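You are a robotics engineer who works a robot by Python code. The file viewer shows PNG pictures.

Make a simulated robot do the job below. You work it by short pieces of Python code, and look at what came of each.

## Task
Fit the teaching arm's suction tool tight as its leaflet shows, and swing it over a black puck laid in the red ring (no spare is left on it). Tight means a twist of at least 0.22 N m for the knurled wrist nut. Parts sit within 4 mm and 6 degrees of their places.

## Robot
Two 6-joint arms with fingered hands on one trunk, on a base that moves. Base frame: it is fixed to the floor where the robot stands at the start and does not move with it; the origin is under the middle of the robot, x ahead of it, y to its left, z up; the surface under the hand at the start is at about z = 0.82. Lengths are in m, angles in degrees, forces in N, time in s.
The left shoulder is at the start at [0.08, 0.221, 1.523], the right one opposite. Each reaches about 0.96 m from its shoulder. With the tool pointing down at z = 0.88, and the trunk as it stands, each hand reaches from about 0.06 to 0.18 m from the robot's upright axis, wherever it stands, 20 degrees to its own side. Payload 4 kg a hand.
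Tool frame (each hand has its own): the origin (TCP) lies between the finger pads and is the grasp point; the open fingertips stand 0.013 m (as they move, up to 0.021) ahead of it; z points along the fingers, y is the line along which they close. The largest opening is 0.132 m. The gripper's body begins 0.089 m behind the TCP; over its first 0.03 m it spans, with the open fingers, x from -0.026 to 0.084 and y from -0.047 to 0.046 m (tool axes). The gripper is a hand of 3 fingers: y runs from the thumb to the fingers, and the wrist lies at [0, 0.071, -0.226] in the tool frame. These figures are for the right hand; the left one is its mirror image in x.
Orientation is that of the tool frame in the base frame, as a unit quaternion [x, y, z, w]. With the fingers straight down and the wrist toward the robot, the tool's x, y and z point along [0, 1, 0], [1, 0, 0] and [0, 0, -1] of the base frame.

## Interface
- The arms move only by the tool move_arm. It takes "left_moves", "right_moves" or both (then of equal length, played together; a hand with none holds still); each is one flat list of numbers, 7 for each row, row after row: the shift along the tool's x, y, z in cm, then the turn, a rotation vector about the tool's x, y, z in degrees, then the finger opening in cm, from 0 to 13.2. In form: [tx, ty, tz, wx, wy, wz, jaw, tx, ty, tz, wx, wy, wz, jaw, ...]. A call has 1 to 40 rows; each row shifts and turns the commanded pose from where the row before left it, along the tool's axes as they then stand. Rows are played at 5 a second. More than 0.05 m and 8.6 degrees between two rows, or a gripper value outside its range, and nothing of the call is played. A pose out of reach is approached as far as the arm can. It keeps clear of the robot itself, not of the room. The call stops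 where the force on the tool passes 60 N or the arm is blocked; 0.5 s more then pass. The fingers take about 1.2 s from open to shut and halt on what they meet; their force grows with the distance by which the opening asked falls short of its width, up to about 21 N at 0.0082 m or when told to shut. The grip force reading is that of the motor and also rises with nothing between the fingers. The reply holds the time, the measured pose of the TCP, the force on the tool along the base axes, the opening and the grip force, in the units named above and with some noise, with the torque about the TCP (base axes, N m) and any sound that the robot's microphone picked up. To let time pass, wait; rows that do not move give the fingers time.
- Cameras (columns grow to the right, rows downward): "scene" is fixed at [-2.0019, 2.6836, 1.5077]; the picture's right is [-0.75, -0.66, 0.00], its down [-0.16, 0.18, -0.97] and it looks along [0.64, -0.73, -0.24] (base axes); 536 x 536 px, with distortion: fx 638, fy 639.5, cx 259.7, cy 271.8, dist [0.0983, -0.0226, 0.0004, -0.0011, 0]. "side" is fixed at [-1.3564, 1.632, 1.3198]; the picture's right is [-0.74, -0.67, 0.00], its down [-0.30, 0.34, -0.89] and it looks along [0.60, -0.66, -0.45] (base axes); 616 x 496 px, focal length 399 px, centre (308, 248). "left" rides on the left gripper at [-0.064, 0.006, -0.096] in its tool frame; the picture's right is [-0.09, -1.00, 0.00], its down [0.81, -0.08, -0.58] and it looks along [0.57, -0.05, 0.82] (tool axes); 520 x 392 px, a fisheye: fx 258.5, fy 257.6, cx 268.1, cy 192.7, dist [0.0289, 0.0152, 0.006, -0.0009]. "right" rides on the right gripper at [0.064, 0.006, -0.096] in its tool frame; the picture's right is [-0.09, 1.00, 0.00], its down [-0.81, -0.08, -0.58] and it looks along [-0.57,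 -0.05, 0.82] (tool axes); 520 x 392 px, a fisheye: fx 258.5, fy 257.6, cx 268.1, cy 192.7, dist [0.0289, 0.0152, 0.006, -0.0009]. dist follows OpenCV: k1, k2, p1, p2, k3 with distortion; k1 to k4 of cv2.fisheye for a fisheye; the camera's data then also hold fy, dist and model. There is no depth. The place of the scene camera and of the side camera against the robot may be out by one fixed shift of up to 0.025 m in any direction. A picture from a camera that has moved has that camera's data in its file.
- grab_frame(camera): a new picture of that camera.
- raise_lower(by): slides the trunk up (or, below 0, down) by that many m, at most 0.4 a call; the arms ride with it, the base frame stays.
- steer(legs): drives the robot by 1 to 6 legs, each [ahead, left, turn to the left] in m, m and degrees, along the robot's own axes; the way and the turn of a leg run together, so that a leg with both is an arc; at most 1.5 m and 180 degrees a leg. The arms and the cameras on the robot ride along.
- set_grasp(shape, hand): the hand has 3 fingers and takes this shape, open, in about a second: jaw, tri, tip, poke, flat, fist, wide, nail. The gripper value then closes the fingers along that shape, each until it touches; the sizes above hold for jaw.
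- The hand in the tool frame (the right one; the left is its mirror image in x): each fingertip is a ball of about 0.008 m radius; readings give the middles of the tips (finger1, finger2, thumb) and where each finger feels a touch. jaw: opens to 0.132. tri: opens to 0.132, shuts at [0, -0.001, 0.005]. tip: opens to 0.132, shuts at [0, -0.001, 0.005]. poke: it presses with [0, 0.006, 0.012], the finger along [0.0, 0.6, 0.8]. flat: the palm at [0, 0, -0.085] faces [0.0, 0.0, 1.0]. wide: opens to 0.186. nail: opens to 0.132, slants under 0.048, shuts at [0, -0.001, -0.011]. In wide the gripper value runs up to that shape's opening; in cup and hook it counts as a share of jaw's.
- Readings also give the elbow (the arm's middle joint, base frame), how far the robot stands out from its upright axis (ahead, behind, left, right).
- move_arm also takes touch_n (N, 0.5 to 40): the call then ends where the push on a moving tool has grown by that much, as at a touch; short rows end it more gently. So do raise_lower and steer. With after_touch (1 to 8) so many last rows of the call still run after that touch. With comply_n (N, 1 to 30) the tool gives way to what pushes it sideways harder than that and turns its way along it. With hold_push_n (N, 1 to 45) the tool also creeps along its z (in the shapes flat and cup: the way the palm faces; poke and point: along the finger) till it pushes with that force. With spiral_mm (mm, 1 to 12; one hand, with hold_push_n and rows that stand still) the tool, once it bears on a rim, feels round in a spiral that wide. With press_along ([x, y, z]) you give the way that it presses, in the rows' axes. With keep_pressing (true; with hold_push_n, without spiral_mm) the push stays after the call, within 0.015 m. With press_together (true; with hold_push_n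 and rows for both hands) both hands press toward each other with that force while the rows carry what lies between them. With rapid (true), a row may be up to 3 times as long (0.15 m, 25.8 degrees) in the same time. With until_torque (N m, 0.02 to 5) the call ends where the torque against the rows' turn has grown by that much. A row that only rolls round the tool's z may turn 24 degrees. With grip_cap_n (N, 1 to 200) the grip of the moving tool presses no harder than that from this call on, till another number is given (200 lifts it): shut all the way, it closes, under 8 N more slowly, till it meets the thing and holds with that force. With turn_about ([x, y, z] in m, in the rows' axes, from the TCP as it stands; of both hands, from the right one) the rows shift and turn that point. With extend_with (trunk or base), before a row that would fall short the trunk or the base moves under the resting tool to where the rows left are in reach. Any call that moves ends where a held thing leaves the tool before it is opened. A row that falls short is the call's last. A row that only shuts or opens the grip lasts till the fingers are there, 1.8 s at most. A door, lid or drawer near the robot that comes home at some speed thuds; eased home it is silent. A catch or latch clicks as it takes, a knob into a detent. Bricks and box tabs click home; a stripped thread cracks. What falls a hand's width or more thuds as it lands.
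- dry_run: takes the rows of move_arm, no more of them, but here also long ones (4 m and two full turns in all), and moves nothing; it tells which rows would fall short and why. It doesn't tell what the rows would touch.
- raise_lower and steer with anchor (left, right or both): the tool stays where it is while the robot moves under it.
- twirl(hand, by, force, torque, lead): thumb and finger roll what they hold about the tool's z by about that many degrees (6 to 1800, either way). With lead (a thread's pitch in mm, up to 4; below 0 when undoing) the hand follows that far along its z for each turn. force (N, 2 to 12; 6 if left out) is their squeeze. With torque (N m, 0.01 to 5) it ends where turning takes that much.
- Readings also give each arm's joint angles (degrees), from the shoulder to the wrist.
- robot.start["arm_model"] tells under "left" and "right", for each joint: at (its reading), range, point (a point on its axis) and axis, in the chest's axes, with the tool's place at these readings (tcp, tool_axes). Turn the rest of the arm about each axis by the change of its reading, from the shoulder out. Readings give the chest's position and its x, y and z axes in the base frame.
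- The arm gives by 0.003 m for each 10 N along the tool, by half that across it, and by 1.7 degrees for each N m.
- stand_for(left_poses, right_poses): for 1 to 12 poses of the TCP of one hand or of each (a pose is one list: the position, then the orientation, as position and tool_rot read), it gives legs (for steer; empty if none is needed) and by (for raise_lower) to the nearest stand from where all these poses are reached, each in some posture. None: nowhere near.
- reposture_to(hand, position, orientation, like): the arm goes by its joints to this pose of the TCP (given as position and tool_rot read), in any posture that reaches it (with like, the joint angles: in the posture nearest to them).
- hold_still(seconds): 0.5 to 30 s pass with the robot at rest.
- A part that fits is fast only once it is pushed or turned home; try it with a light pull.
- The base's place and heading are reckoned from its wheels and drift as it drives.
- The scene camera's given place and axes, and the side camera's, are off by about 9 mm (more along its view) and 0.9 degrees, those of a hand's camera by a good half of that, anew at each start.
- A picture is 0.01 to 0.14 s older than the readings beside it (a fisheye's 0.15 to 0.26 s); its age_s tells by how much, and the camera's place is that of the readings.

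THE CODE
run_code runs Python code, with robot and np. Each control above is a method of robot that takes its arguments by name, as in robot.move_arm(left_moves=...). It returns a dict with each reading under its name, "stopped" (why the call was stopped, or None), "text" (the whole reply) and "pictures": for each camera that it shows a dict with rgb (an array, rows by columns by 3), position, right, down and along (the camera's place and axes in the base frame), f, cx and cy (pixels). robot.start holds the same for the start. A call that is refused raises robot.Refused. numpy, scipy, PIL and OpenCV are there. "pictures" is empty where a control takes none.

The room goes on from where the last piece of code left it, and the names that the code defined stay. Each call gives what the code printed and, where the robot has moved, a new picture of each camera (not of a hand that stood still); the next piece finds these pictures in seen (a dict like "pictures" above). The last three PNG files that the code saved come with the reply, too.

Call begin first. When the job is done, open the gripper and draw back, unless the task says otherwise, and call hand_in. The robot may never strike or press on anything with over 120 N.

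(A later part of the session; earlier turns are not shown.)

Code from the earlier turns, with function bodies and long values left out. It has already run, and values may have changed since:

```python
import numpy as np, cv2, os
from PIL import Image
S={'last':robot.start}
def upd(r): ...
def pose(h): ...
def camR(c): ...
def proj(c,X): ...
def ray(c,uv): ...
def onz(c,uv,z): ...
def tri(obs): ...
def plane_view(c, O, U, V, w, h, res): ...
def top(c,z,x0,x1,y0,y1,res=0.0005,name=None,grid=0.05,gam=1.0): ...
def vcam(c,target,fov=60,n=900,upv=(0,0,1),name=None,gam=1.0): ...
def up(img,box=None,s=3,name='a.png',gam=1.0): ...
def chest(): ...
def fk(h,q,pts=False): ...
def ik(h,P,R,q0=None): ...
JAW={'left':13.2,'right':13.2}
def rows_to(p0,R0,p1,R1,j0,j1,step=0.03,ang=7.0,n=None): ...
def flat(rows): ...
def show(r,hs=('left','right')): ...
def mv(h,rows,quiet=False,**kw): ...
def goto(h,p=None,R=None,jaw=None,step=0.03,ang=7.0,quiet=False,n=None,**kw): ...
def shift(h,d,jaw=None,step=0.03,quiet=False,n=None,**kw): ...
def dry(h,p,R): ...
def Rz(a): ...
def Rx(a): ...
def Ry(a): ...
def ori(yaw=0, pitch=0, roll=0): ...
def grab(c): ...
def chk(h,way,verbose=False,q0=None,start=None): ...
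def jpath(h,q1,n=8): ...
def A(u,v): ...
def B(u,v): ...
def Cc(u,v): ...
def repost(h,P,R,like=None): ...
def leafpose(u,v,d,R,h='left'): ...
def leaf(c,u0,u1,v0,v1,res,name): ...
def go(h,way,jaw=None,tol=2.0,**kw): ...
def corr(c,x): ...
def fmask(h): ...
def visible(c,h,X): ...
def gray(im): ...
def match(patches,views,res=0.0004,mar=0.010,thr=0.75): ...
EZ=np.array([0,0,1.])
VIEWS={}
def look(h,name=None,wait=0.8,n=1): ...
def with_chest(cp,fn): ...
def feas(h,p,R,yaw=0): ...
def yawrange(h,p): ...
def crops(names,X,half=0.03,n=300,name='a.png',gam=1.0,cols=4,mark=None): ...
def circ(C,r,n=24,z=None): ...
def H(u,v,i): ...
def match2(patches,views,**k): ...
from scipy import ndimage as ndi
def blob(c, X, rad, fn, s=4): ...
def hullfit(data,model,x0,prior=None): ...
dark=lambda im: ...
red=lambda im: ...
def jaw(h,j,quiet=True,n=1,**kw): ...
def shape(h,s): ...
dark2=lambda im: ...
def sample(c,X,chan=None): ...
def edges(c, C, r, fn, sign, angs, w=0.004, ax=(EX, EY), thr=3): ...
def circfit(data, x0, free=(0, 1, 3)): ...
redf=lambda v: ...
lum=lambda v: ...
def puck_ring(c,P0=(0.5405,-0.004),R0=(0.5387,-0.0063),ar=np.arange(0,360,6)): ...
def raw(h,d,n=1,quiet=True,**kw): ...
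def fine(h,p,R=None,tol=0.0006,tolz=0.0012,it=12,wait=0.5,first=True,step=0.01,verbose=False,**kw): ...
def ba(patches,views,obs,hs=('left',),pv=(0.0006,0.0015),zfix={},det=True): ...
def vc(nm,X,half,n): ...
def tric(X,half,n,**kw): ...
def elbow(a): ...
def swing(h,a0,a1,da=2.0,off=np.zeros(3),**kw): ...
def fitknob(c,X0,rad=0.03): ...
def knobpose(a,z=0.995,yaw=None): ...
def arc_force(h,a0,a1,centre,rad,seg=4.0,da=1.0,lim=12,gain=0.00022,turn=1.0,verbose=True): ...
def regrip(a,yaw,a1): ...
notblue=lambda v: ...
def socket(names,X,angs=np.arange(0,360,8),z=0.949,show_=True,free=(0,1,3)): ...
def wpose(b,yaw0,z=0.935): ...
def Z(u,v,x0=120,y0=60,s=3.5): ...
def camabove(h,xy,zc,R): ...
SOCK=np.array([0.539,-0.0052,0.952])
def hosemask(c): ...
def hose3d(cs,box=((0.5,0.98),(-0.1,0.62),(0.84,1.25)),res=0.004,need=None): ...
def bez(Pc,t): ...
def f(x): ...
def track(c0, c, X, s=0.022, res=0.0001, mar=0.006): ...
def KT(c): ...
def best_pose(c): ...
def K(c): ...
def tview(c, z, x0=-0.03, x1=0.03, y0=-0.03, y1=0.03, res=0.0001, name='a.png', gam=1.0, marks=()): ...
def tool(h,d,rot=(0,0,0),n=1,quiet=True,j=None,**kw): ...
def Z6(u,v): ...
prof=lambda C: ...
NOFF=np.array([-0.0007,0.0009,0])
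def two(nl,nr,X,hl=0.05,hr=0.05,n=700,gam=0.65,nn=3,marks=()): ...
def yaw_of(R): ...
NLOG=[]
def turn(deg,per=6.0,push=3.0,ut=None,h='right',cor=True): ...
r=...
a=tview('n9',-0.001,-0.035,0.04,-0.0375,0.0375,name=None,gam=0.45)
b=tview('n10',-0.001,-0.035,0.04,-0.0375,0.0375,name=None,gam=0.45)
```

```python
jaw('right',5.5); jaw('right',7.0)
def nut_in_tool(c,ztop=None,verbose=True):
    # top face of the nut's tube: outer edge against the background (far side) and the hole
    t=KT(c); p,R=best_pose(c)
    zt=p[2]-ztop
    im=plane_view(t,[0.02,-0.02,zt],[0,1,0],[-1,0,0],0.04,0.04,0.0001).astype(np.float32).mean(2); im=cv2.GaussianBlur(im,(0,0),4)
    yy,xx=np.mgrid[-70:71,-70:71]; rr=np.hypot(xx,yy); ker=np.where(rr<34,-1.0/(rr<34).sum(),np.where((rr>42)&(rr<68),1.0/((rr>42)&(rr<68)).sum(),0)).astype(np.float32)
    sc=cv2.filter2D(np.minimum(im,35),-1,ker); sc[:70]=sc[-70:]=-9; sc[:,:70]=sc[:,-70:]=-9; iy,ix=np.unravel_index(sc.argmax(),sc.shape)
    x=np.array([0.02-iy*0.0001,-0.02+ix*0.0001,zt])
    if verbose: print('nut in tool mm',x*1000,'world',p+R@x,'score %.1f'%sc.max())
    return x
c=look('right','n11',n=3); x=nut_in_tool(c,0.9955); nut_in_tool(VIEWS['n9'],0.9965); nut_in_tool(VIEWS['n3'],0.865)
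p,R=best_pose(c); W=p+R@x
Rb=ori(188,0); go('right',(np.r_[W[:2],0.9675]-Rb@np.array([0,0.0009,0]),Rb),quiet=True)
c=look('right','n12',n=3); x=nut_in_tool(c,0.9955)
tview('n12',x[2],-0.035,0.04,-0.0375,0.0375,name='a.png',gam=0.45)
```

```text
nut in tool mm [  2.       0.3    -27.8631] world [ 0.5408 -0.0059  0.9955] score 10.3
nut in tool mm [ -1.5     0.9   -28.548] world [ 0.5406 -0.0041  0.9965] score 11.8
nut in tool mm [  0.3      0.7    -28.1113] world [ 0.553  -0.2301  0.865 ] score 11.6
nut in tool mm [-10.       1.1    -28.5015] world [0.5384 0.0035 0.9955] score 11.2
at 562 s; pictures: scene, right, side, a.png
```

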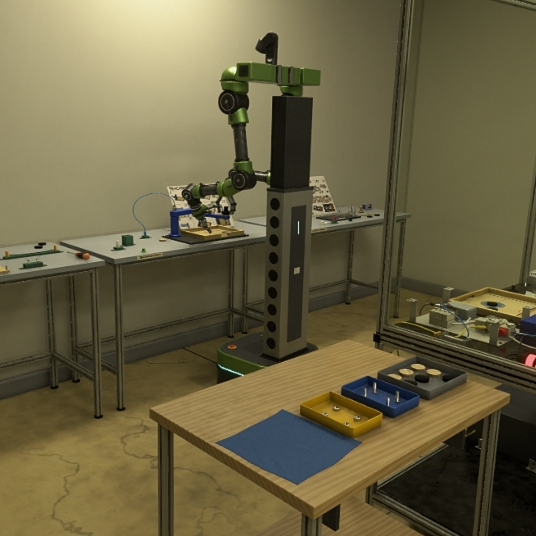

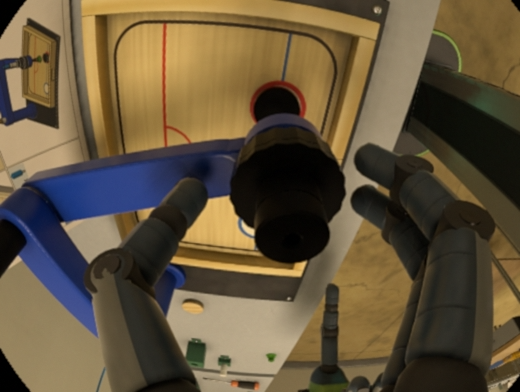

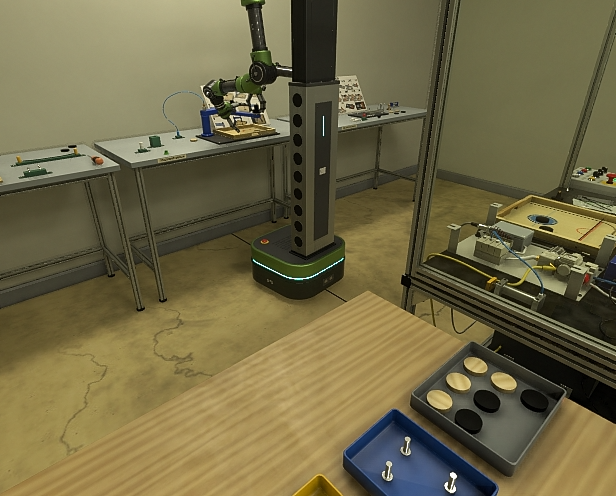

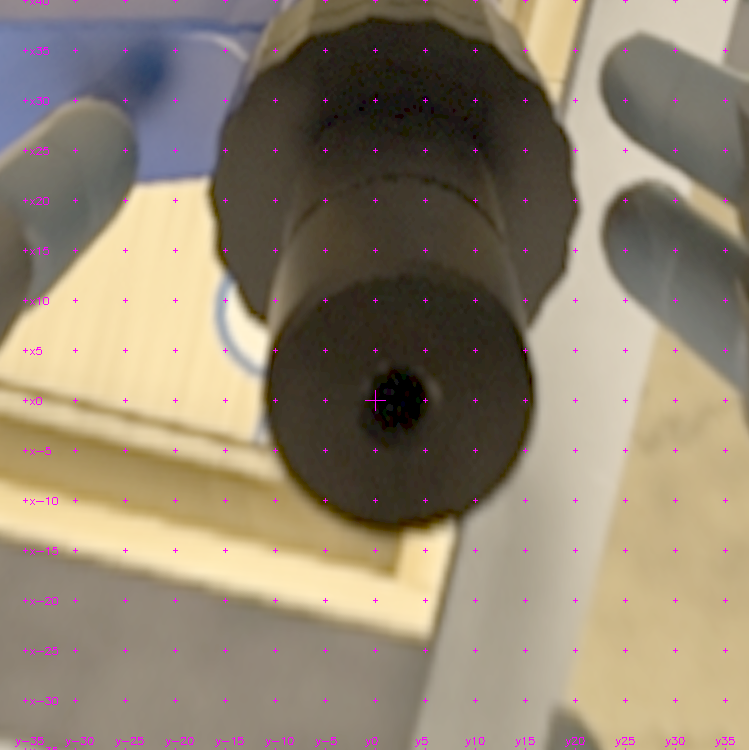

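```python
def nut_in_tool(c,ztop=None,verbose=True,zt=None):
    t=KT(c); p,R=best_pose(c)
    if zt is None: zt=p[2]-ztop
    im=plane_view(t,[0.02,-0.02,zt],[0,1,0],[-1,0,0],0.04,0.04,0.0001).astype(np.float32).mean(2); im=cv2.GaussianBlur(im,(0,0),4)
    yy,xx=np.mgrid[-70:71,-70:71]; rr=np.hypot(xx,yy); ker=np.where(rr<32,-1.0/(rr<32).sum(),np.where((rr>42)&(rr<68),1.0/((rr>42)&(rr<68)).sum(),0)).astype(np.float32)
    sc=cv2.filter2D(np.minimum(im,np.median(im[120:280,120:280])),-1,ker); sc[:70]=sc[-70:]=-9; sc[:,:70]=sc[:,-70:]=-9; iy,ix=np.unravel_index(sc.argmax(),sc.shape)
    x=np.array([0.02-iy*0.0001,-0.02+ix*0.0001,zt])
    if verbose: print('nut in tool mm',x*1000,'world',p+R@x,'score %.1f'%sc.max())
    return x
x=nut_in_tool(VIEWS['n12'],0.9955); nut_in_tool(VIEWS['n5'],zt=-0.0283)
tool('right',[x[0]+0.0005,x[1]-0.0008,0])
r=jaw('right',0,grip_cap_n=14); r=upd(robot.hold_still(seconds=0.5)); print(r['right_mean force'],r['right_touch'])
c=look('right','n13',wait=0,n=2); x=nut_in_tool(c,0.9955); NOFF=np.r_[x[:2]+[0.0005,0],0]
r=turn(20,per=4,push=2.5,ut=0.25)
c=look('right','n14',wait=0,n=2); x=nut_in_tool(c,0.9955)
a=tview('n13',-0.001,-0.035,0.04,-0.0375,0.0375,name=None,gam=0.45); b=tview('n14',-0.001,-0.035,0.04,-0.0375,0.0375,name=None,gam=0.45)
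Image.fromarray(np.hstack([a,b])).save('b.png')
```

```text
nut in tool mm [ -0.6      2.     -28.5015] world [ 0.5388 -0.0059  0.9955] score 3.8
nut in tool mm [ -1.    0.9 -28.3] world [ 0.5536 -0.2293  0.9167] score 9.7
[-0.16, -0.31, -0.26] [[0.0102, 0.025, 0.0056], [-0.0091, 0.0252, 0.005], [0.0004, -0.0256, 0.0039]]
nut in tool mm [  0.       0.     -29.5634] world [ 0.5385 -0.0067  0.9955] score 3.2
yaw 167.8 [ 0.5396 -0.0074  0.9645] F [-1.02, 0.27, 3.39] Tend [0.0, 0.04, 0.05] T [0.017 0.017 0.05 ] open 0.0443 {} 
nut in tool mm [  0.4     -0.3    -30.8212] world [ 0.5394 -0.007   0.9955] score 6.7
at 568 s; pictures: scene, right, side, b.png
```

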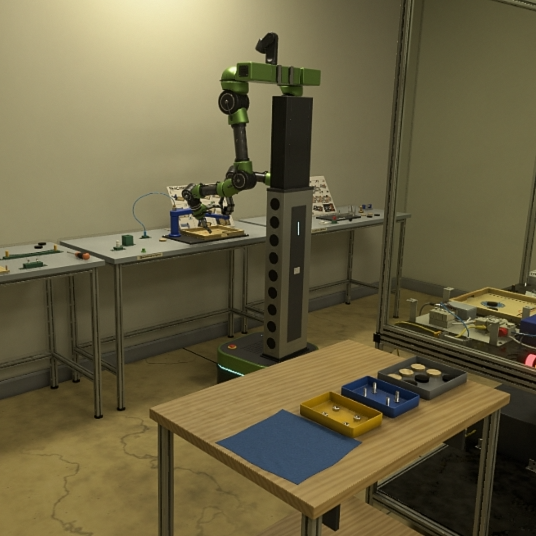

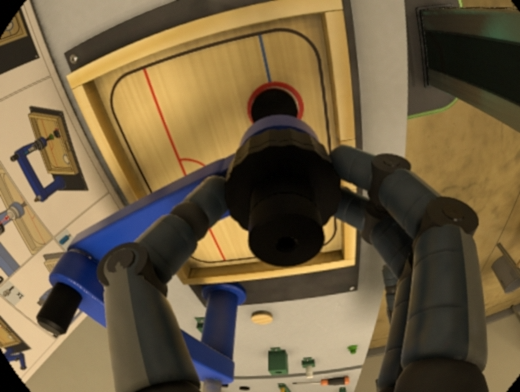

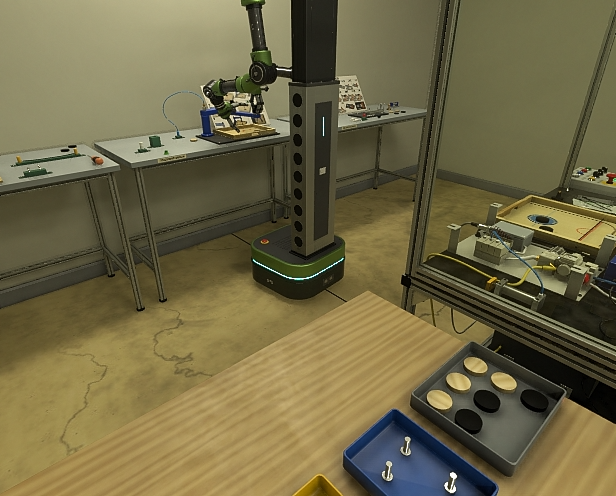

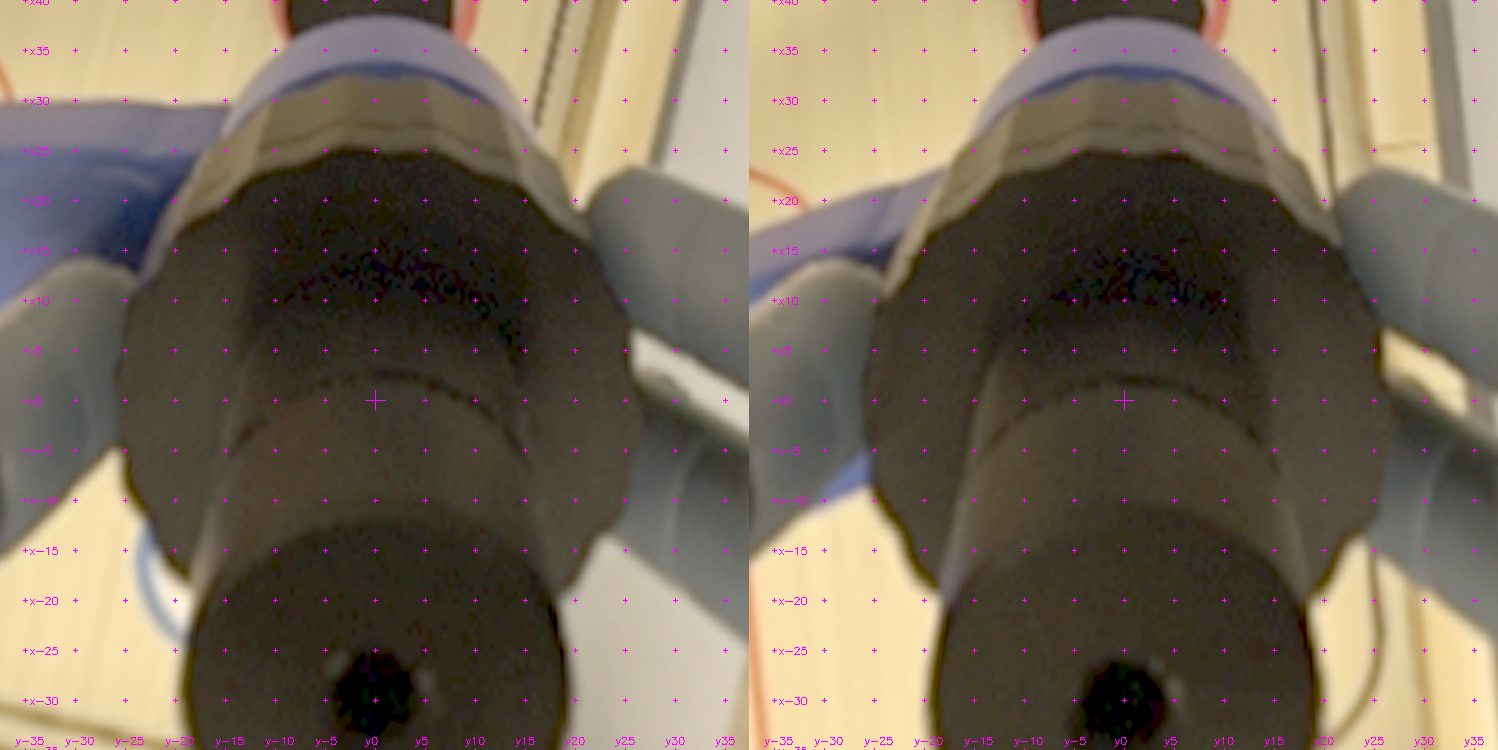

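```python
NOFF=np.array([0.0,0.0,0])
for i in range(3):
    r=turn(22,per=5.5,push=2.0,ut=0.15)
    if r['stopped']: break
jaw('right',6.8)
two('lv7','n15',np.r_[SOCK[:2],0.96],hl=0.05,hr=0.045); nut_in_tool(VIEWS['n15'],0.995)
```

```text
yaw 145.5 [ 0.5392 -0.0068  0.9645] F [1.01, -0.69, 2.41] Tend [-0.02, 0.02, 0.01] T [0.003 0.027 0.023] open 0.0443 {} 
yaw 123.7 [ 0.5395 -0.0071  0.9644] F [-2.36, -0.68, 1.6] Tend [-0.01, 0.02, 0.07] T [0.017 0.02  0.047] open 0.0443 {} 
yaw 101.7 [ 0.5385 -0.007   0.9654] F [0.72, -1.49, 1.2] Tend [0.0, 0.0, 0.05] T [-0.02   0.023  0.037] open 0.0443 {} 
L [0.4586 0.1751 0.9527] [0.22, 0.08, -0.17] R [ 0.5382 -0.0066  0.9645] [-0.23, 0.02, -0.18]
picture-right dirs L [-0.8847 -0.4662] R [ 0.2166 -0.9763] mm/px 0.143 0.129
nut in tool mm [ -0.7     -0.2    -30.4973] world [ 0.5389 -0.0067  0.995 ] score 9.7
at 579 s; pictures: scene, right, side, a.png
```

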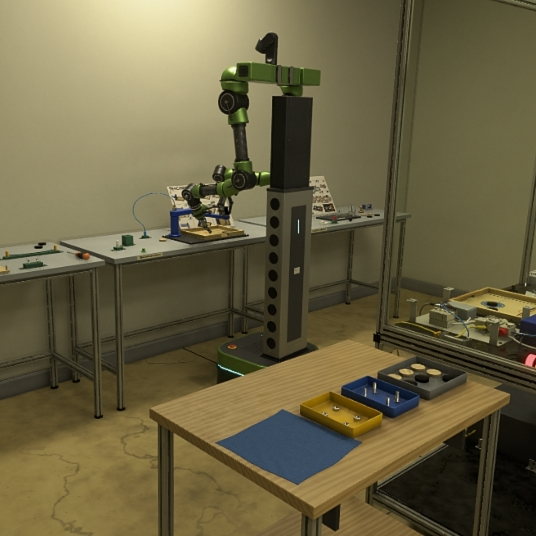

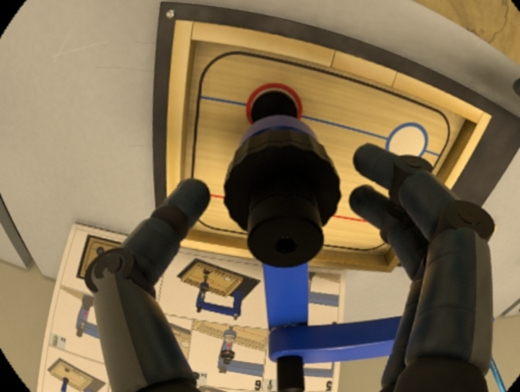

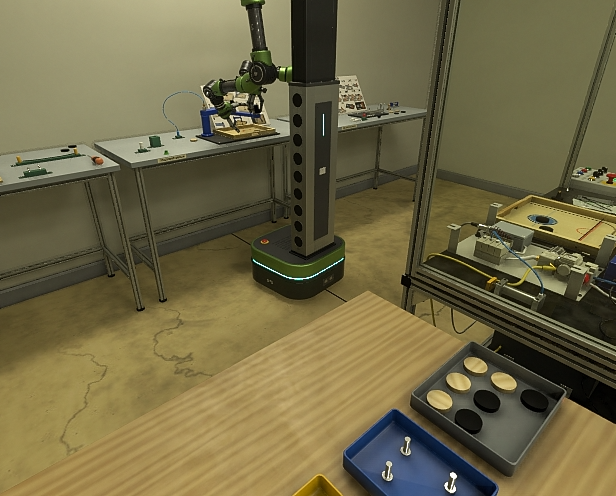

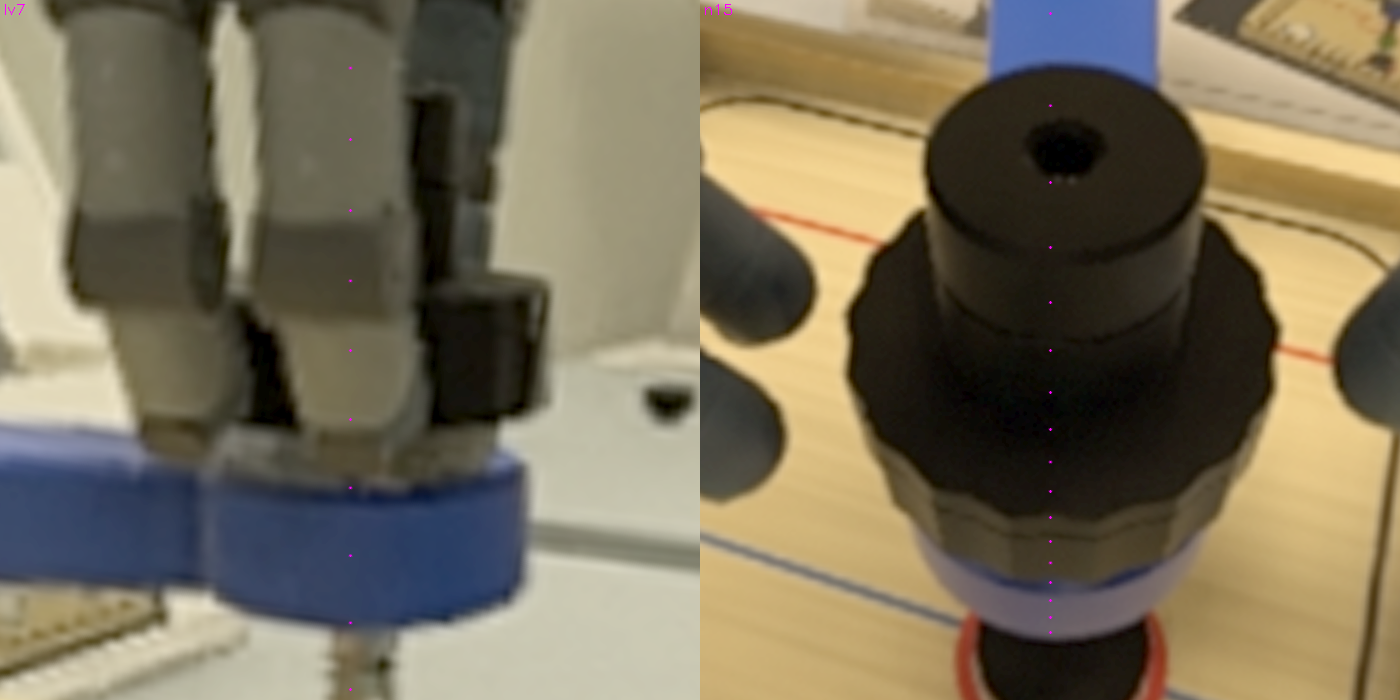

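```python
ZN=0.9955
def nut_height(c):
    k=K(c); a=np.r_[SOCK[:2],0]-k['position']; a[2]=0; a/=np.linalg.norm(a); rgt=np.cross(a,EZ)
    im=plane_view(k,np.r_[SOCK[:2],1.003]-rgt*0.03,rgt,-EZ,0.06,0.09,0.0001).astype(np.float32)
    col=im[:,280:370].mean(1); L=col.mean(1); g=np.gradient(ndi.gaussian_filter1d(L,3)); zs=1.003-np.arange(len(L))*0.0001
    itop=g[30:220].argmin()+30; ib=g[780:880].argmax()+780
    return zs[itop],zs[ib],im.astype(np.uint8)
HL=[]
def rewind(yaw=188,dz=0.0):
    global ZN
    p,R=pose('right'); Rb=ori(yaw,0)
    go('right',(np.r_[SOCK[:2],ZN-0.0275+dz],Rb),quiet=True,ang=8.4)
    cl=look('left',None,n=3,wait=0.7); zt,zb,im=nut_height(cl); HL.append(im)
    c=look('right',None,n=3,wait=0); x=nut_in_tool(c,ZN,verbose=False); p,R=best_pose(c); W=p+R@x
    print('nut top %.4f housing bottom %.4f diff %.1f mm; in tool'%(zt,zb,(zt-zb)*1000),(x*1000).round(1),'world',W)
    if np.abs(x[:2]).max()<0.005:
        SOCK[:2]=0.5*SOCK[:2]+0.5*W[:2]; tool('right',[x[0]+0.0004,x[1]-0.0003,0])
    else: raise RuntimeError('nut not found')
    return zt
def stroke(cap=14,ut=0.15):
    r=jaw('right',0,grip_cap_n=cap); r=upd(robot.hold_still(seconds=0.5))
    for i in range(4):
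        r=turn(22,per=5.5,push=2.0,ut=ut)
        if r['stopped']: return True
    jaw('right',6.8); return False
SOCK[:2]=[0.5388,-0.0065]; ZN=0.995
for k in range(2):
    rewind()
    if stroke(): break
Image.fromarray(np.hstack([(255*(h/255.)**0.7).astype(np.uint8) for h in HL])).save('a.png')
```

```text
nut top 0.9968 housing bottom 0.9186 diff 78.2 mm; in tool [ -2.4  -0.2 -27.7] world [ 0.5383 -0.0041  0.995 ]
yaw 165.9 [ 0.5399 -0.0045  0.9649] F [-0.08, -1.61, 3.37] Tend [0.01, 0.01, 0.04] T [0.013 0.027 0.033] open 0.0447 {} 
yaw 143.8 [ 0.5396 -0.0047  0.9649] F [0.94, -0.73, 1.91] Tend [0.02, 0.0, 0.06] T [0.02  0.007 0.04 ] open 0.0447 {} 
yaw 121.7 [ 0.5394 -0.0059  0.9641] F [-2.0, -1.51, 1.97] Tend [0.02, 0.04, 0.05] T [0.037 0.02  0.043] open 0.0448 {} 
yaw 99.5 [ 0.5389 -0.0049  0.9649] F [-0.7, -2.31, 2.44] Tend [-0.03, 0.02, 0.06] T [0.02  0.007 0.057] open 0.0448 {} 
nut top 0.9963 housing bottom 0.9183 diff 78.0 mm; in tool [ -3.9   1.9 -27.4] world [ 0.5364 -0.0027  0.995 ]
yaw 165.9 [ 0.5388 -0.004   0.9653] F [0.27, -1.23, 3.68] Tend [0.0, 0.03, 0.03] T [0.003 0.053 0.033] open 0.0446 {} 
yaw 144.0 [ 0.5386 -0.0043  0.9653] F [0.78, -0.63, 1.79] Tend [0.01, 0.01, 0.02] T [0.01  0.003 0.04 ] open 0.0446 {} 
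yaw 122.2 [ 0.5383 -0.0042  0.9656] F [-2.07, -1.24, 2.02] Tend [0.02, 0.0, 0.05] T [0.003 0.027 0.027] open 0.0446 {} 
yaw 100.3 [ 0.5376 -0.0043  0.9654] F [0.73, -0.91, 1.65] Tend [0.0, -0.01, 0.02] T [-0.007  0.003  0.03 ] open 0.0446 {}
at 617 s; pictures: scene, side, a.png
```

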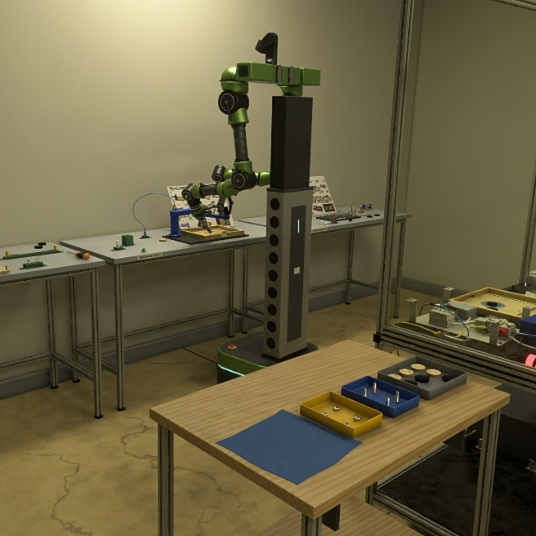

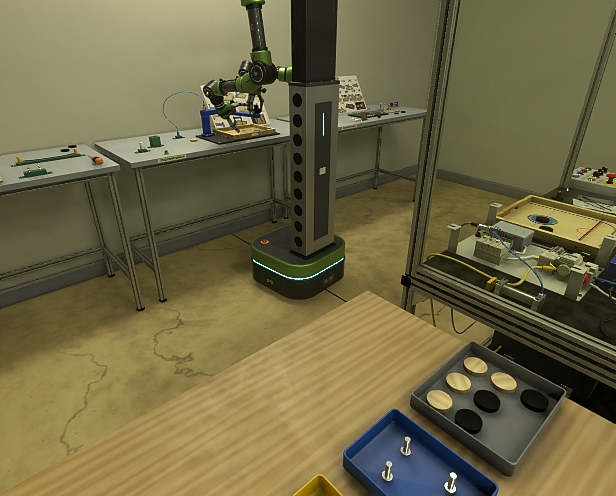

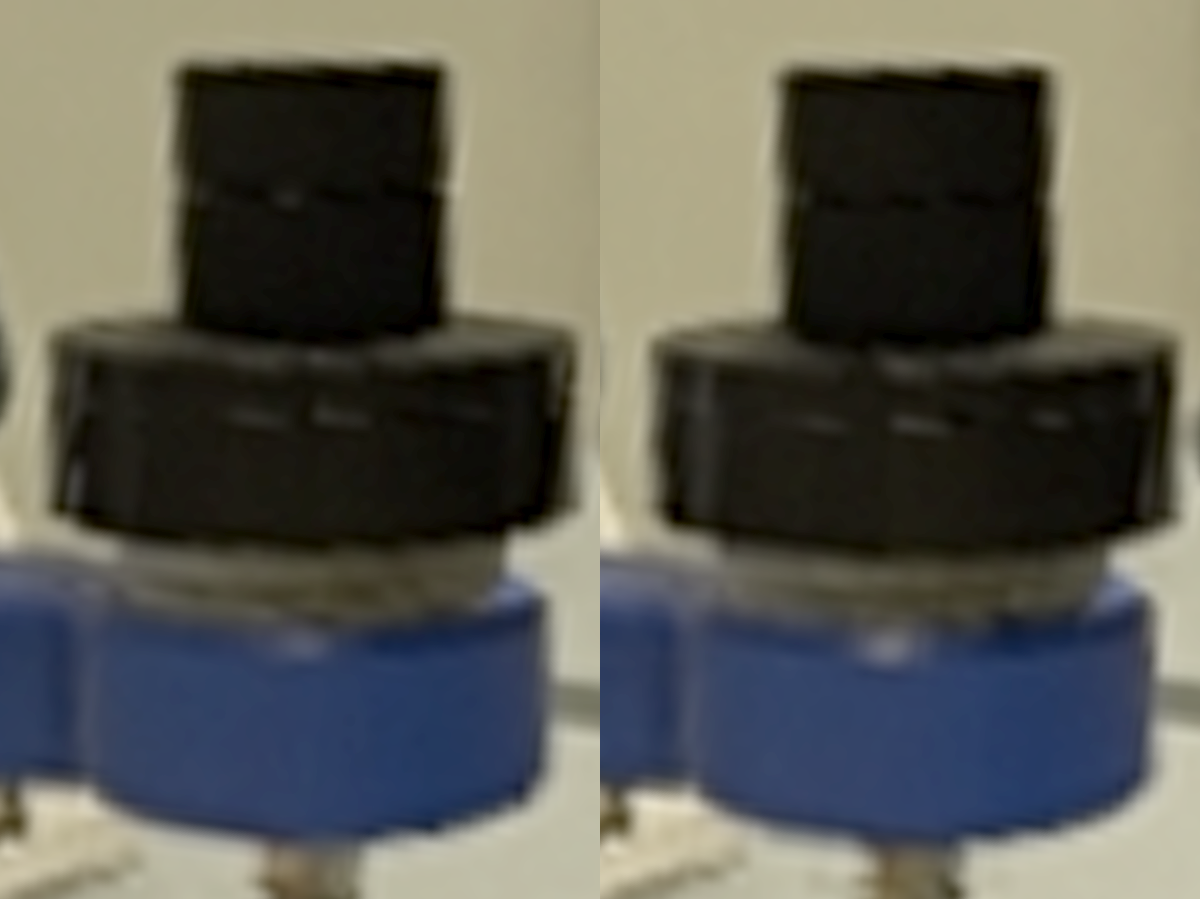

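```python
def rewind(yaw=188):
    global ZN
    p,R=pose('right'); Rb=ori(yaw,0)
    go('right',(np.r_[SOCK[:2],ZN-0.0285],Rb),quiet=True,ang=8.4)
    cl=look('left',None,n=3,wait=0.7); zt,zb,im=nut_height(cl); HL.append(im)
    if abs(zt-ZN)<0.002: ZN=zt
    c=look('right',None,n=3,wait=0); x=nut_in_tool(c,ZN,verbose=False); p,R=best_pose(c); W=p+R@x
    print('nut top %.4f housing bottom %.4f diff %.1f mm; in tool'%(zt,zb,(zt-zb)*1000),(x*1000).round(1),'world',W)
    if np.abs(x[:2]).max()<0.005:
        SOCK[:2]=0.5*SOCK[:2]+0.5*W[:2]; tool('right',[x[0]+0.0002,x[1]-0.0003,0])
    else: raise RuntimeError('nut not found')
    return zt
def stroke(cap=14,ut=0.15):
    r=jaw('right',0,grip_cap_n=cap); r=upd(robot.hold_still(seconds=0.5))
    for i in range(2):
        r=turn(44,per=5.5,push=2.0,ut=ut)
        if r['stopped']: return True
    jaw('right',6.8); return False
ZN=0.9958; SOCK[:2]=[0.5382,-0.0048]; HL=[]
for k in range(6):
    rewind(); done=stroke()
    if done: break
Image.fromarray(np.hstack([(255*(h[::2,::2]/255.)**0.7).astype(np.uint8) for h in HL])).save('a.png')
```

```text
nut top 0.9959 housing bottom 0.9173 diff 78.6 mm; in tool [ -2.7   1.1 -24.9] world [ 0.5371 -0.0038  0.9959]
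yaw 143.7 [ 0.5372 -0.0036  0.967 ] F [-1.42, -2.21, 1.84] Tend [-0.03, 0.03, 0.01] T [-0.04  -0.003  0.03 ] open 0.0448 {} 
yaw 100.2 [ 0.5369 -0.0037  0.9668] F [-2.45, -0.78, 1.75] Tend [-0.06, 0.0, 0.03] T [-0.01   0.     0.053] open 0.0448 {} 
nut top 0.9954 housing bottom 0.9180 diff 77.4 mm; in tool [ -0.5   0.1 -28.2] world [ 0.5374 -0.0043  0.9954]
yaw 144.0 [ 0.5381 -0.0039  0.9664] F [-2.59, -1.01, 1.77] Tend [0.04, 0.06, -0.01] T [0.033 0.04  0.033] open 0.0451 {} 
yaw 99.8 [ 0.5365 -0.0045  0.9657] F [-2.34, -0.38, 1.89] Tend [0.01, -0.03, 0.06] T [-0.033  0.017  0.033] open 0.0454 {} 
nut top 0.9950 housing bottom 0.9187 diff 76.3 mm; in tool [ -0.5  -0.8 -28.8] world [ 0.5379 -0.0038  0.995 ]
yaw 144.3 [ 0.5382 -0.0044  0.9654] F [-2.03, -1.65, 1.67] Tend [0.0, -0.01, 0.04] T [0.013 0.06  0.027] open 0.0453 {} 
yaw 100.0 [ 0.5378 -0.0039  0.9643] F [-2.34, -1.39, 1.99] Tend [-0.01, 0.02, 0.06] T [0.    0.003 0.033] open 0.0453 {} 
nut top 0.9946 housing bottom 0.9190 diff 75.6 mm; in tool [ -0.5  -1.3 -27.3] world [ 0.5384 -0.0041  0.9946]
yaw 143.7 [ 0.5373 -0.0038  0.9657] F [-3.92, -2.16, 1.97] Tend [0.04, 0.05, 0.06] T [0.04  0.027 0.07 ] open 0.045 {} 
yaw 99.5 [ 0.5374 -0.0053  0.9656] F [-2.26, -0.35, 1.58] Tend [0.0, 0.0, 0.06] T [0.017 0.023 0.027] open 0.0443 {} 
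nut top 0.9938 housing bottom 0.9191 diff 74.7 mm; in tool [ -0.3  -2.2 -27.4] world [ 0.5399 -0.0043  0.9938]
yaw 144.0 [ 0.5401 -0.0041  0.9649] F [-1.79, -0.9, 1.9] Tend [0.0, 0.02, 0.03] T [0.027 0.023 0.043] open 0.0458 {} 
yaw 100.1 [ 0.5381 -0.0039  0.966 ] F [-2.19, -0.75, 1.9] Tend [0.01, 0.02, 0.03] T [0.003 0.017 0.03 ] open 0.0453 {} 
nut top 0.9932 housing bottom 0.9191 diff 74.1 mm; in tool [ -1.4  -1.2 -27.7] world [ 0.5395 -0.003   0.9932]
yaw 143.8 [ 0.5404 -0.0026  0.9633] F [-1.26, -2.26, 1.98] Tend [-0.01, 0.02, 0.05] T [0.017 0.013 0.007] open 0.0452 {} 
yaw 99.6 [ 0.5402 -0.0033  0.963 ] F [-2.7, -1.05, 1.97] Tend [0.02, 0.0, 0.02] T [0.05  0.017 0.04 ] open 0.045 {}
at 706 s; pictures: scene, side, a.png
```

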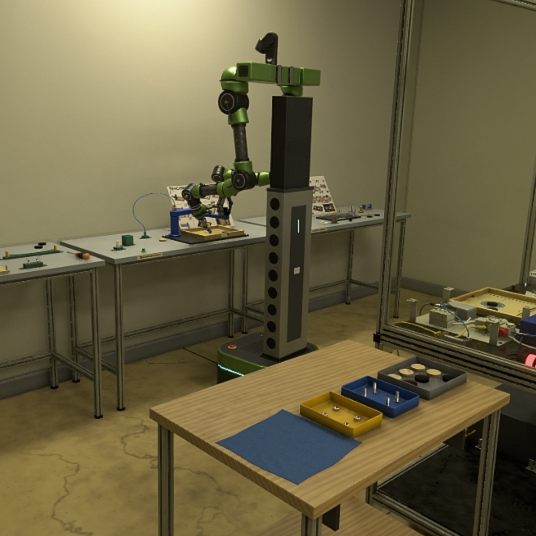

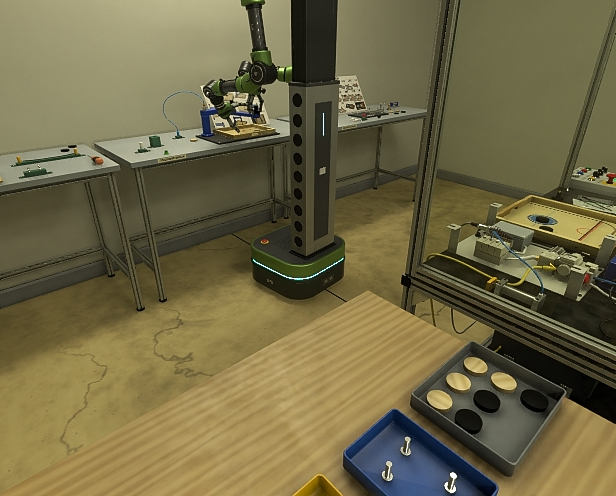

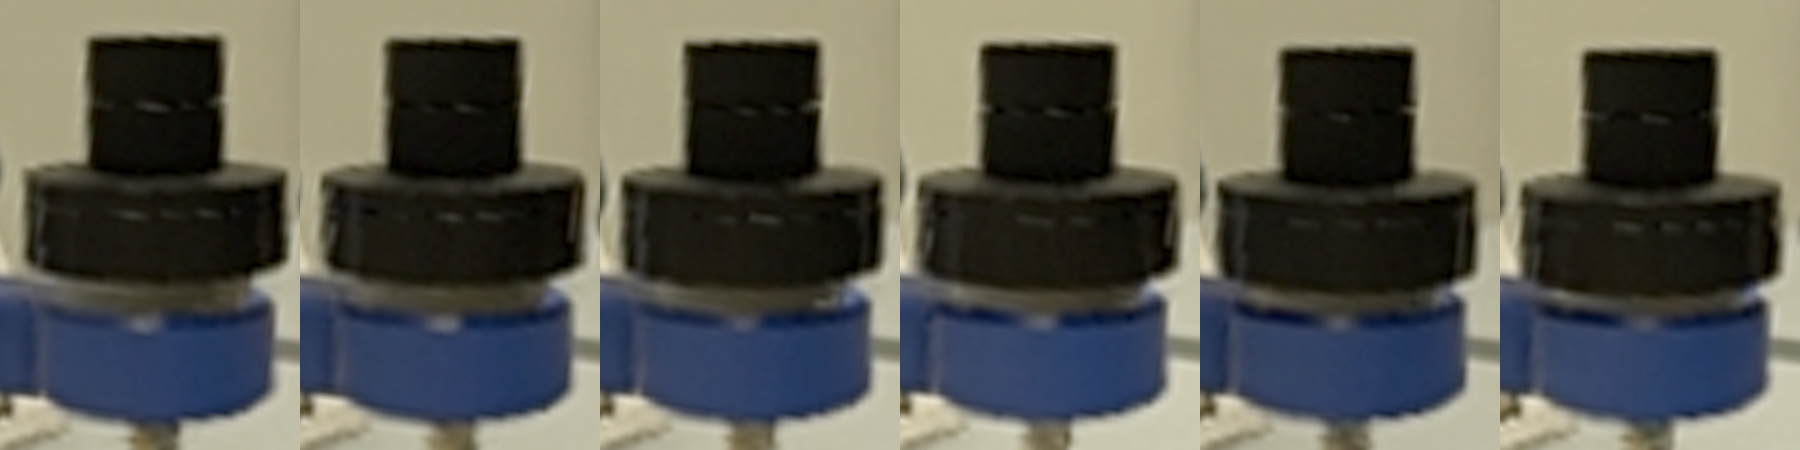

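```python
def stroke(cap=14,ut=0.15):
    r=jaw('right',0,grip_cap_n=cap); r=upd(robot.hold_still(seconds=0.5))
    for i in range(2):
        r=turn(44,per=3.5,push=2.0,ut=ut)
        if r['stopped']: return True
    jaw('right',6.8); return False
HL=[]
for k in range(6):
    rewind(); done=stroke()
    if done: break
Image.fromarray(np.hstack([(255*(h[::2,::2]/255.)**0.7).astype(np.uint8) for h in HL])).save('a.png')
```

```text
nut top 0.9929 housing bottom 0.9180 diff 74.9 mm; in tool [  0.8  -2.5 -28.2] world [ 0.5392 -0.0033  0.9929]
yaw 144.3 [ 0.5406 -0.0039  0.9624] F [-2.89, -1.57, 1.46] Tend [0.02, 0.07, 0.06] T [0.047 0.06  0.033] open 0.0453 {} 
yaw 100.1 [ 0.5399 -0.0037  0.9619] F [-2.39, -1.11, 2.17] Tend [0.07, 0.02, 0.03] T [0.073 0.017 0.043] open 0.0453 {} 
nut top 0.9924 housing bottom 0.9191 diff 73.3 mm; in tool [ -0.1   0.5 -28.2] world [ 0.5404 -0.0041  0.9924]
yaw 144.0 [ 0.5406 -0.0046  0.9636] F [-2.58, -0.43, 1.54] Tend [0.02, 0.08, 0.04] T [0.037 0.06  0.037] open 0.0461 {} 
yaw 100.4 [ 0.5391 -0.0034  0.9626] F [-1.22, 0.6, 1.51] Tend [0.06, -0.01, 0.01] T [0.057 0.013 0.02 ] open 0.0458 {} 
nut top 0.9919 housing bottom 0.9193 diff 72.6 mm; in tool [  0.4  -0.5 -28.9] world [ 0.5405 -0.0039  0.9919]
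yaw 143.9 [ 0.5415 -0.0055  0.9626] F [-2.45, -1.02, 2.15] Tend [-0.03, -0.01, 0.02] T [-0.03  -0.003  0.043] open 0.0448 {} 
yaw 100.2 [ 0.5406 -0.0047  0.964 ] F [-2.46, -0.83, 2.18] Tend [-0.01, -0.01, 0.06] T [-0.02   0.     0.017] open 0.0448 {} 
nut top 0.9913 housing bottom 0.9191 diff 72.2 mm; in tool [  0.2  -2.8 -28. ] world [ 0.5421 -0.004   0.9913]
yaw 144.2 [ 0.542  -0.0045  0.9632] F [-2.67, -1.05, 2.35] Tend [-0.02, 0.0, 0.15] T [0.    0.017 0.13 ] open 0.0449 {} 
t=769.6 stopped=stopped in row 8 (right hand): the torque grew by the amount asked; the commanded pose is now the measured one
 right p=[0.5415, -0.0046, 0.9631] q=[-0.279, 0.96, -0.001, 0.0] F=[-0.9, 0.7, 1.7] T=[-0.03, 0.0, 0.16] open=0.0449 grip=14.4 J=[-32.5, -3.1, 0.0, 98.1, -40.2, -94.2, -92.9]
 extra: {'right_touch': [[0.0091, 0.0249, 0.0046], [-0.0105, 0.0246, 0.0039], [0.0011, -0.0245, 0.0025]], "right joints allow a turn about the tool's z of": [30.0, -70.0], 'stopped in row 8 (right hand)': 'the torque grew by the amount asked; the commanded pose is now the measured one'}
yaw 122.3 [ 0.5416 -0.0047  0.9631] F [-0.66, 1.09, 1.95] Tend [-0.03, 0.0, 0.16] T [-0.013  0.013  0.14 ] open 0.0449 {} stopped in row 8 (right hand): the torque grew by the amount asked; the commanded pose is now the measured one
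at 771 s; pictures: scene, right, side, a.png
```

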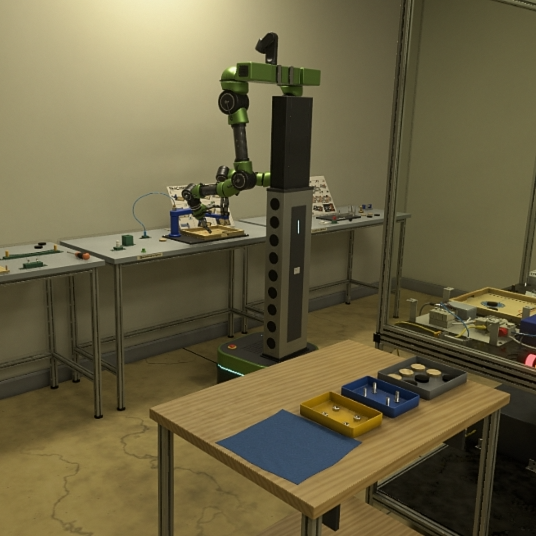

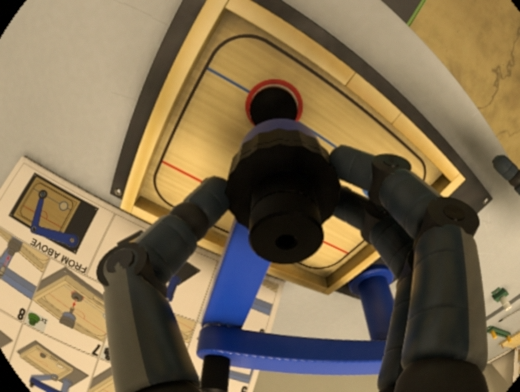

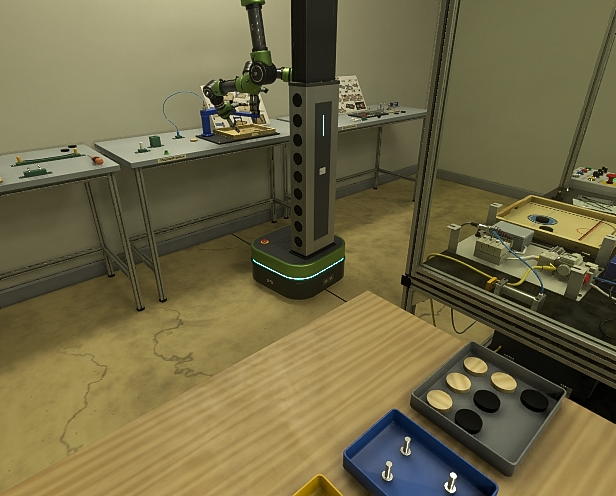

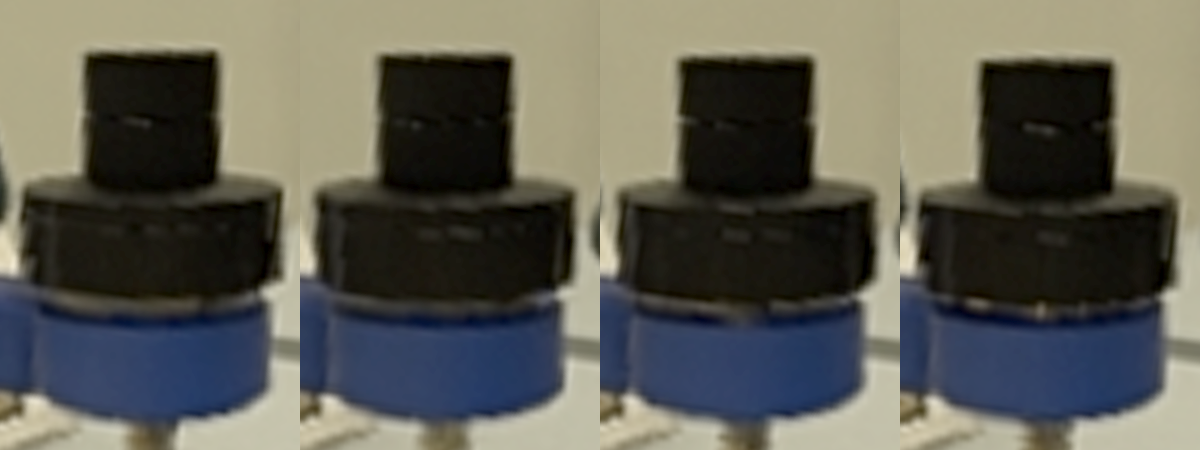

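```python
jaw('right',6.8); HL=[]
rewind(175)
def tq(h='right',n=4):
    Ts=[];Fs=[]
    for i in range(n): r=upd(robot.hold_still(seconds=0.5)); Ts.append(r[h+'_torque']); Fs.append(r[h+'_mean force'])
    return np.mean(Ts,0),np.mean(Fs,0)
print('free',tq(n=6))
r=jaw('right',0,grip_cap_n=200); print(tq(),S['last']['right_grip_force'])
look('right','nt0',wait=0,n=3)
for i in range(25):
    p,R=pose('right'); F=np.array(S['last']['right_mean force']); d=R.T@np.r_[np.clip(F[:2]*0.0002,-.0006,.0006),0]*100
    r=mv('right',[[d[0],d[1],0,0,0,1.0,0],[0,0,0,0,0,1.0,0]],True); T,F=tq(n=2)
    ex={k:v for k,v in r.items() if k not in robot.start and 'touch' not in k and 'allow' not in k}
    print(i,'yaw %.1f'%yaw_of(pose('right')[1]),'Tend',r['right_torque'][2],'T',T.round(3),'F',F.round(1),S['last']['right_opening'],S['last']['right_grip_force'],ex)
    if T[2]>0.31 or r['stopped']: break
look('right','nt1',wait=0,n=3)
a=tview('nt0',-0.001,-0.035,0.04,-0.0375,0.0375,name=None,gam=0.45); b=tview('nt1',-0.001,-0.035,0.04,-0.0375,0.0375,name=None,gam=0.45)
Image.fromarray(np.hstack([a,b])).save('b.png')
```

```text
nut top 0.9914 housing bottom 0.9192 diff 72.2 mm; in tool [  0.4  -1.  -29.4] world [ 0.5421 -0.0046  0.9914]
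free (array([-0.0033, -0.0067,  0.005 ]), array([-0.0533, -0.0917,  0.085 ]))
(array([ 0.015 ,  0.0525, -0.04  ]), array([1.6475, 0.2   , 0.1575])) 21.0
0 yaw 173.4 Tend 0.22 T [-0.01   0.06   0.165] F [ 0.7 -0.5  0.1] 0.0438 21.2 {}
1 yaw 171.6 Tend 0.27 T [0.01  0.095 0.3  ] F [-0.8  0.9  0.9] 0.0437 21.4 {}
2 yaw 169.8 Tend 0.33 T [0.005 0.05  0.33 ] F [-0.7  1.   1.3] 0.0436 20.6 {}
at 788 s; pictures: scene, right, side, b.png
```

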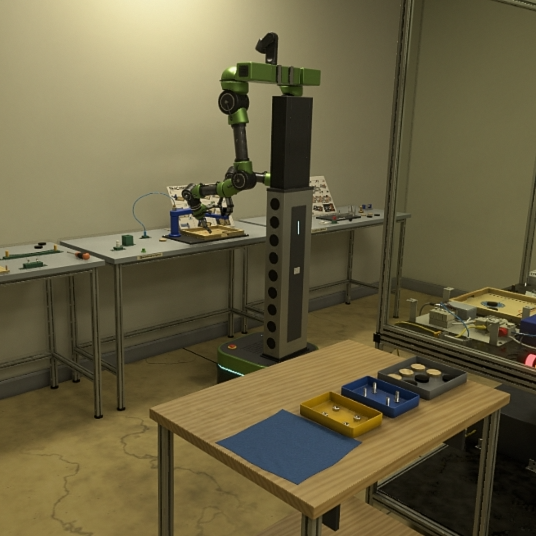

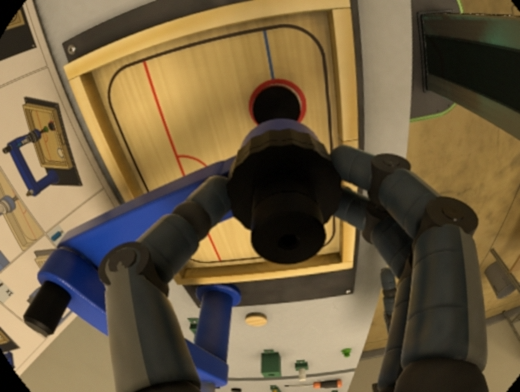

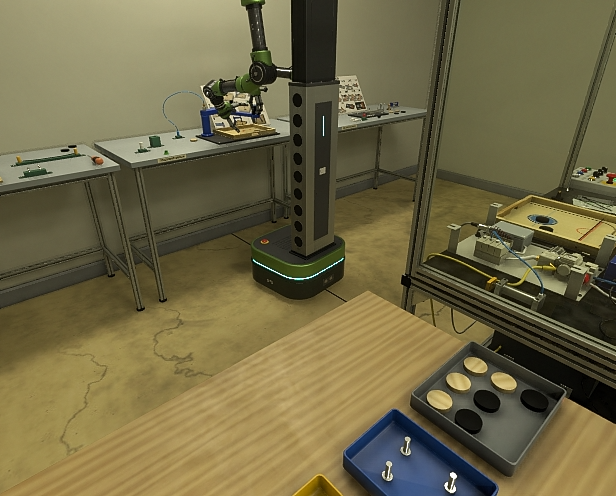

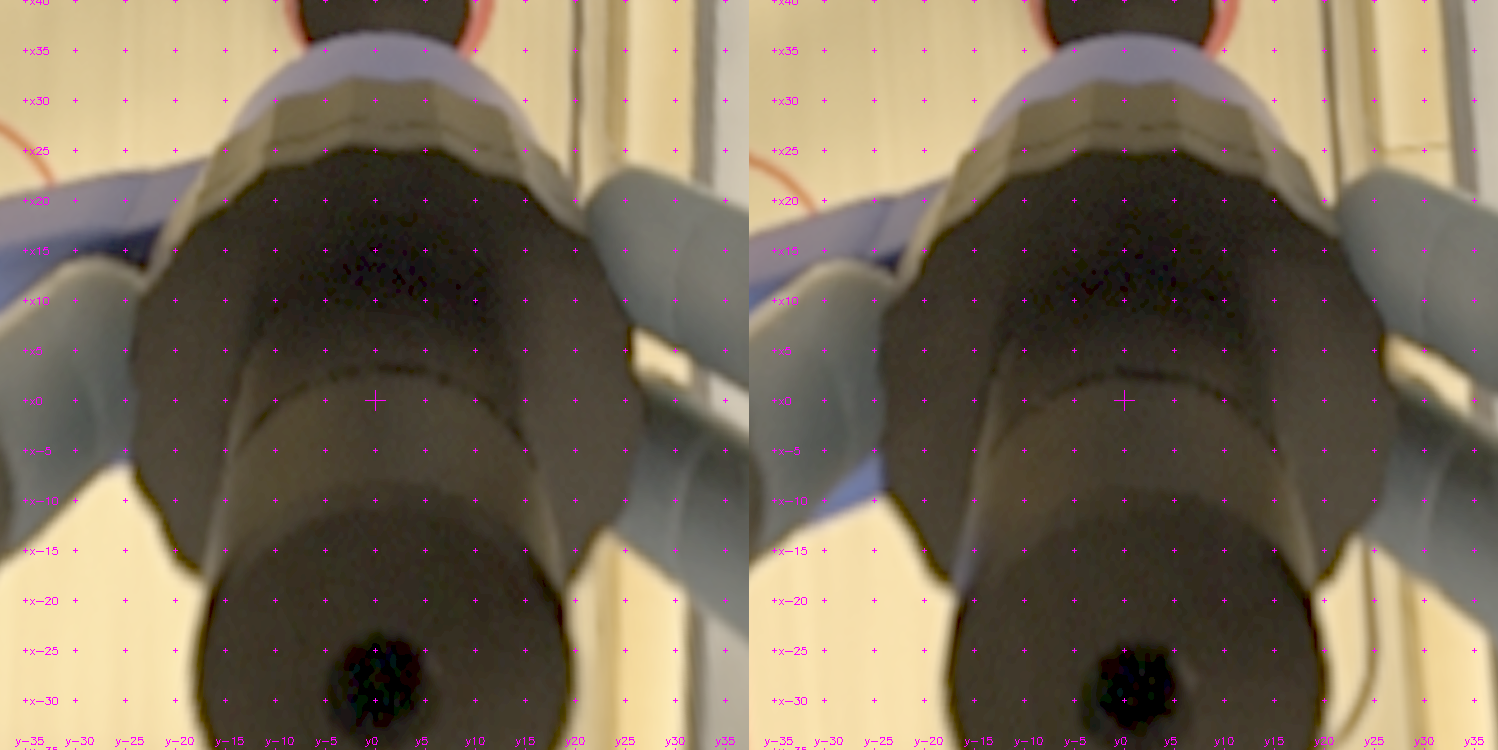

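```python
print(tq(n=6))
jaw('right',5.2); jaw('right',7.0)
raw('right',[0,0,0.06],5)
cl=look('left','lv8',n=3); cr=look('right','n16',wait=0,n=3); nut_in_tool(cr,0.991)
crops(['lv8'],np.r_[SOCK[:2],0.935],0.075,800,'a.png',gam=0.8,mark=[np.array([np.r_[SOCK[:2],z] for z in np.arange(0.85,1.0,0.01)])]); print(SOCK)
```

```text
(array([0.0167, 0.05  , 0.3333]), array([-0.9567,  0.84  ,  1.4667]))
nut in tool mm [-1.9    1.9   29.686] world [ 0.5407 -0.0028  0.991 ] score 17.9
[ 0.5416 -0.0043  0.952 ]
at 795 s; pictures: scene, right, side, a.png
```

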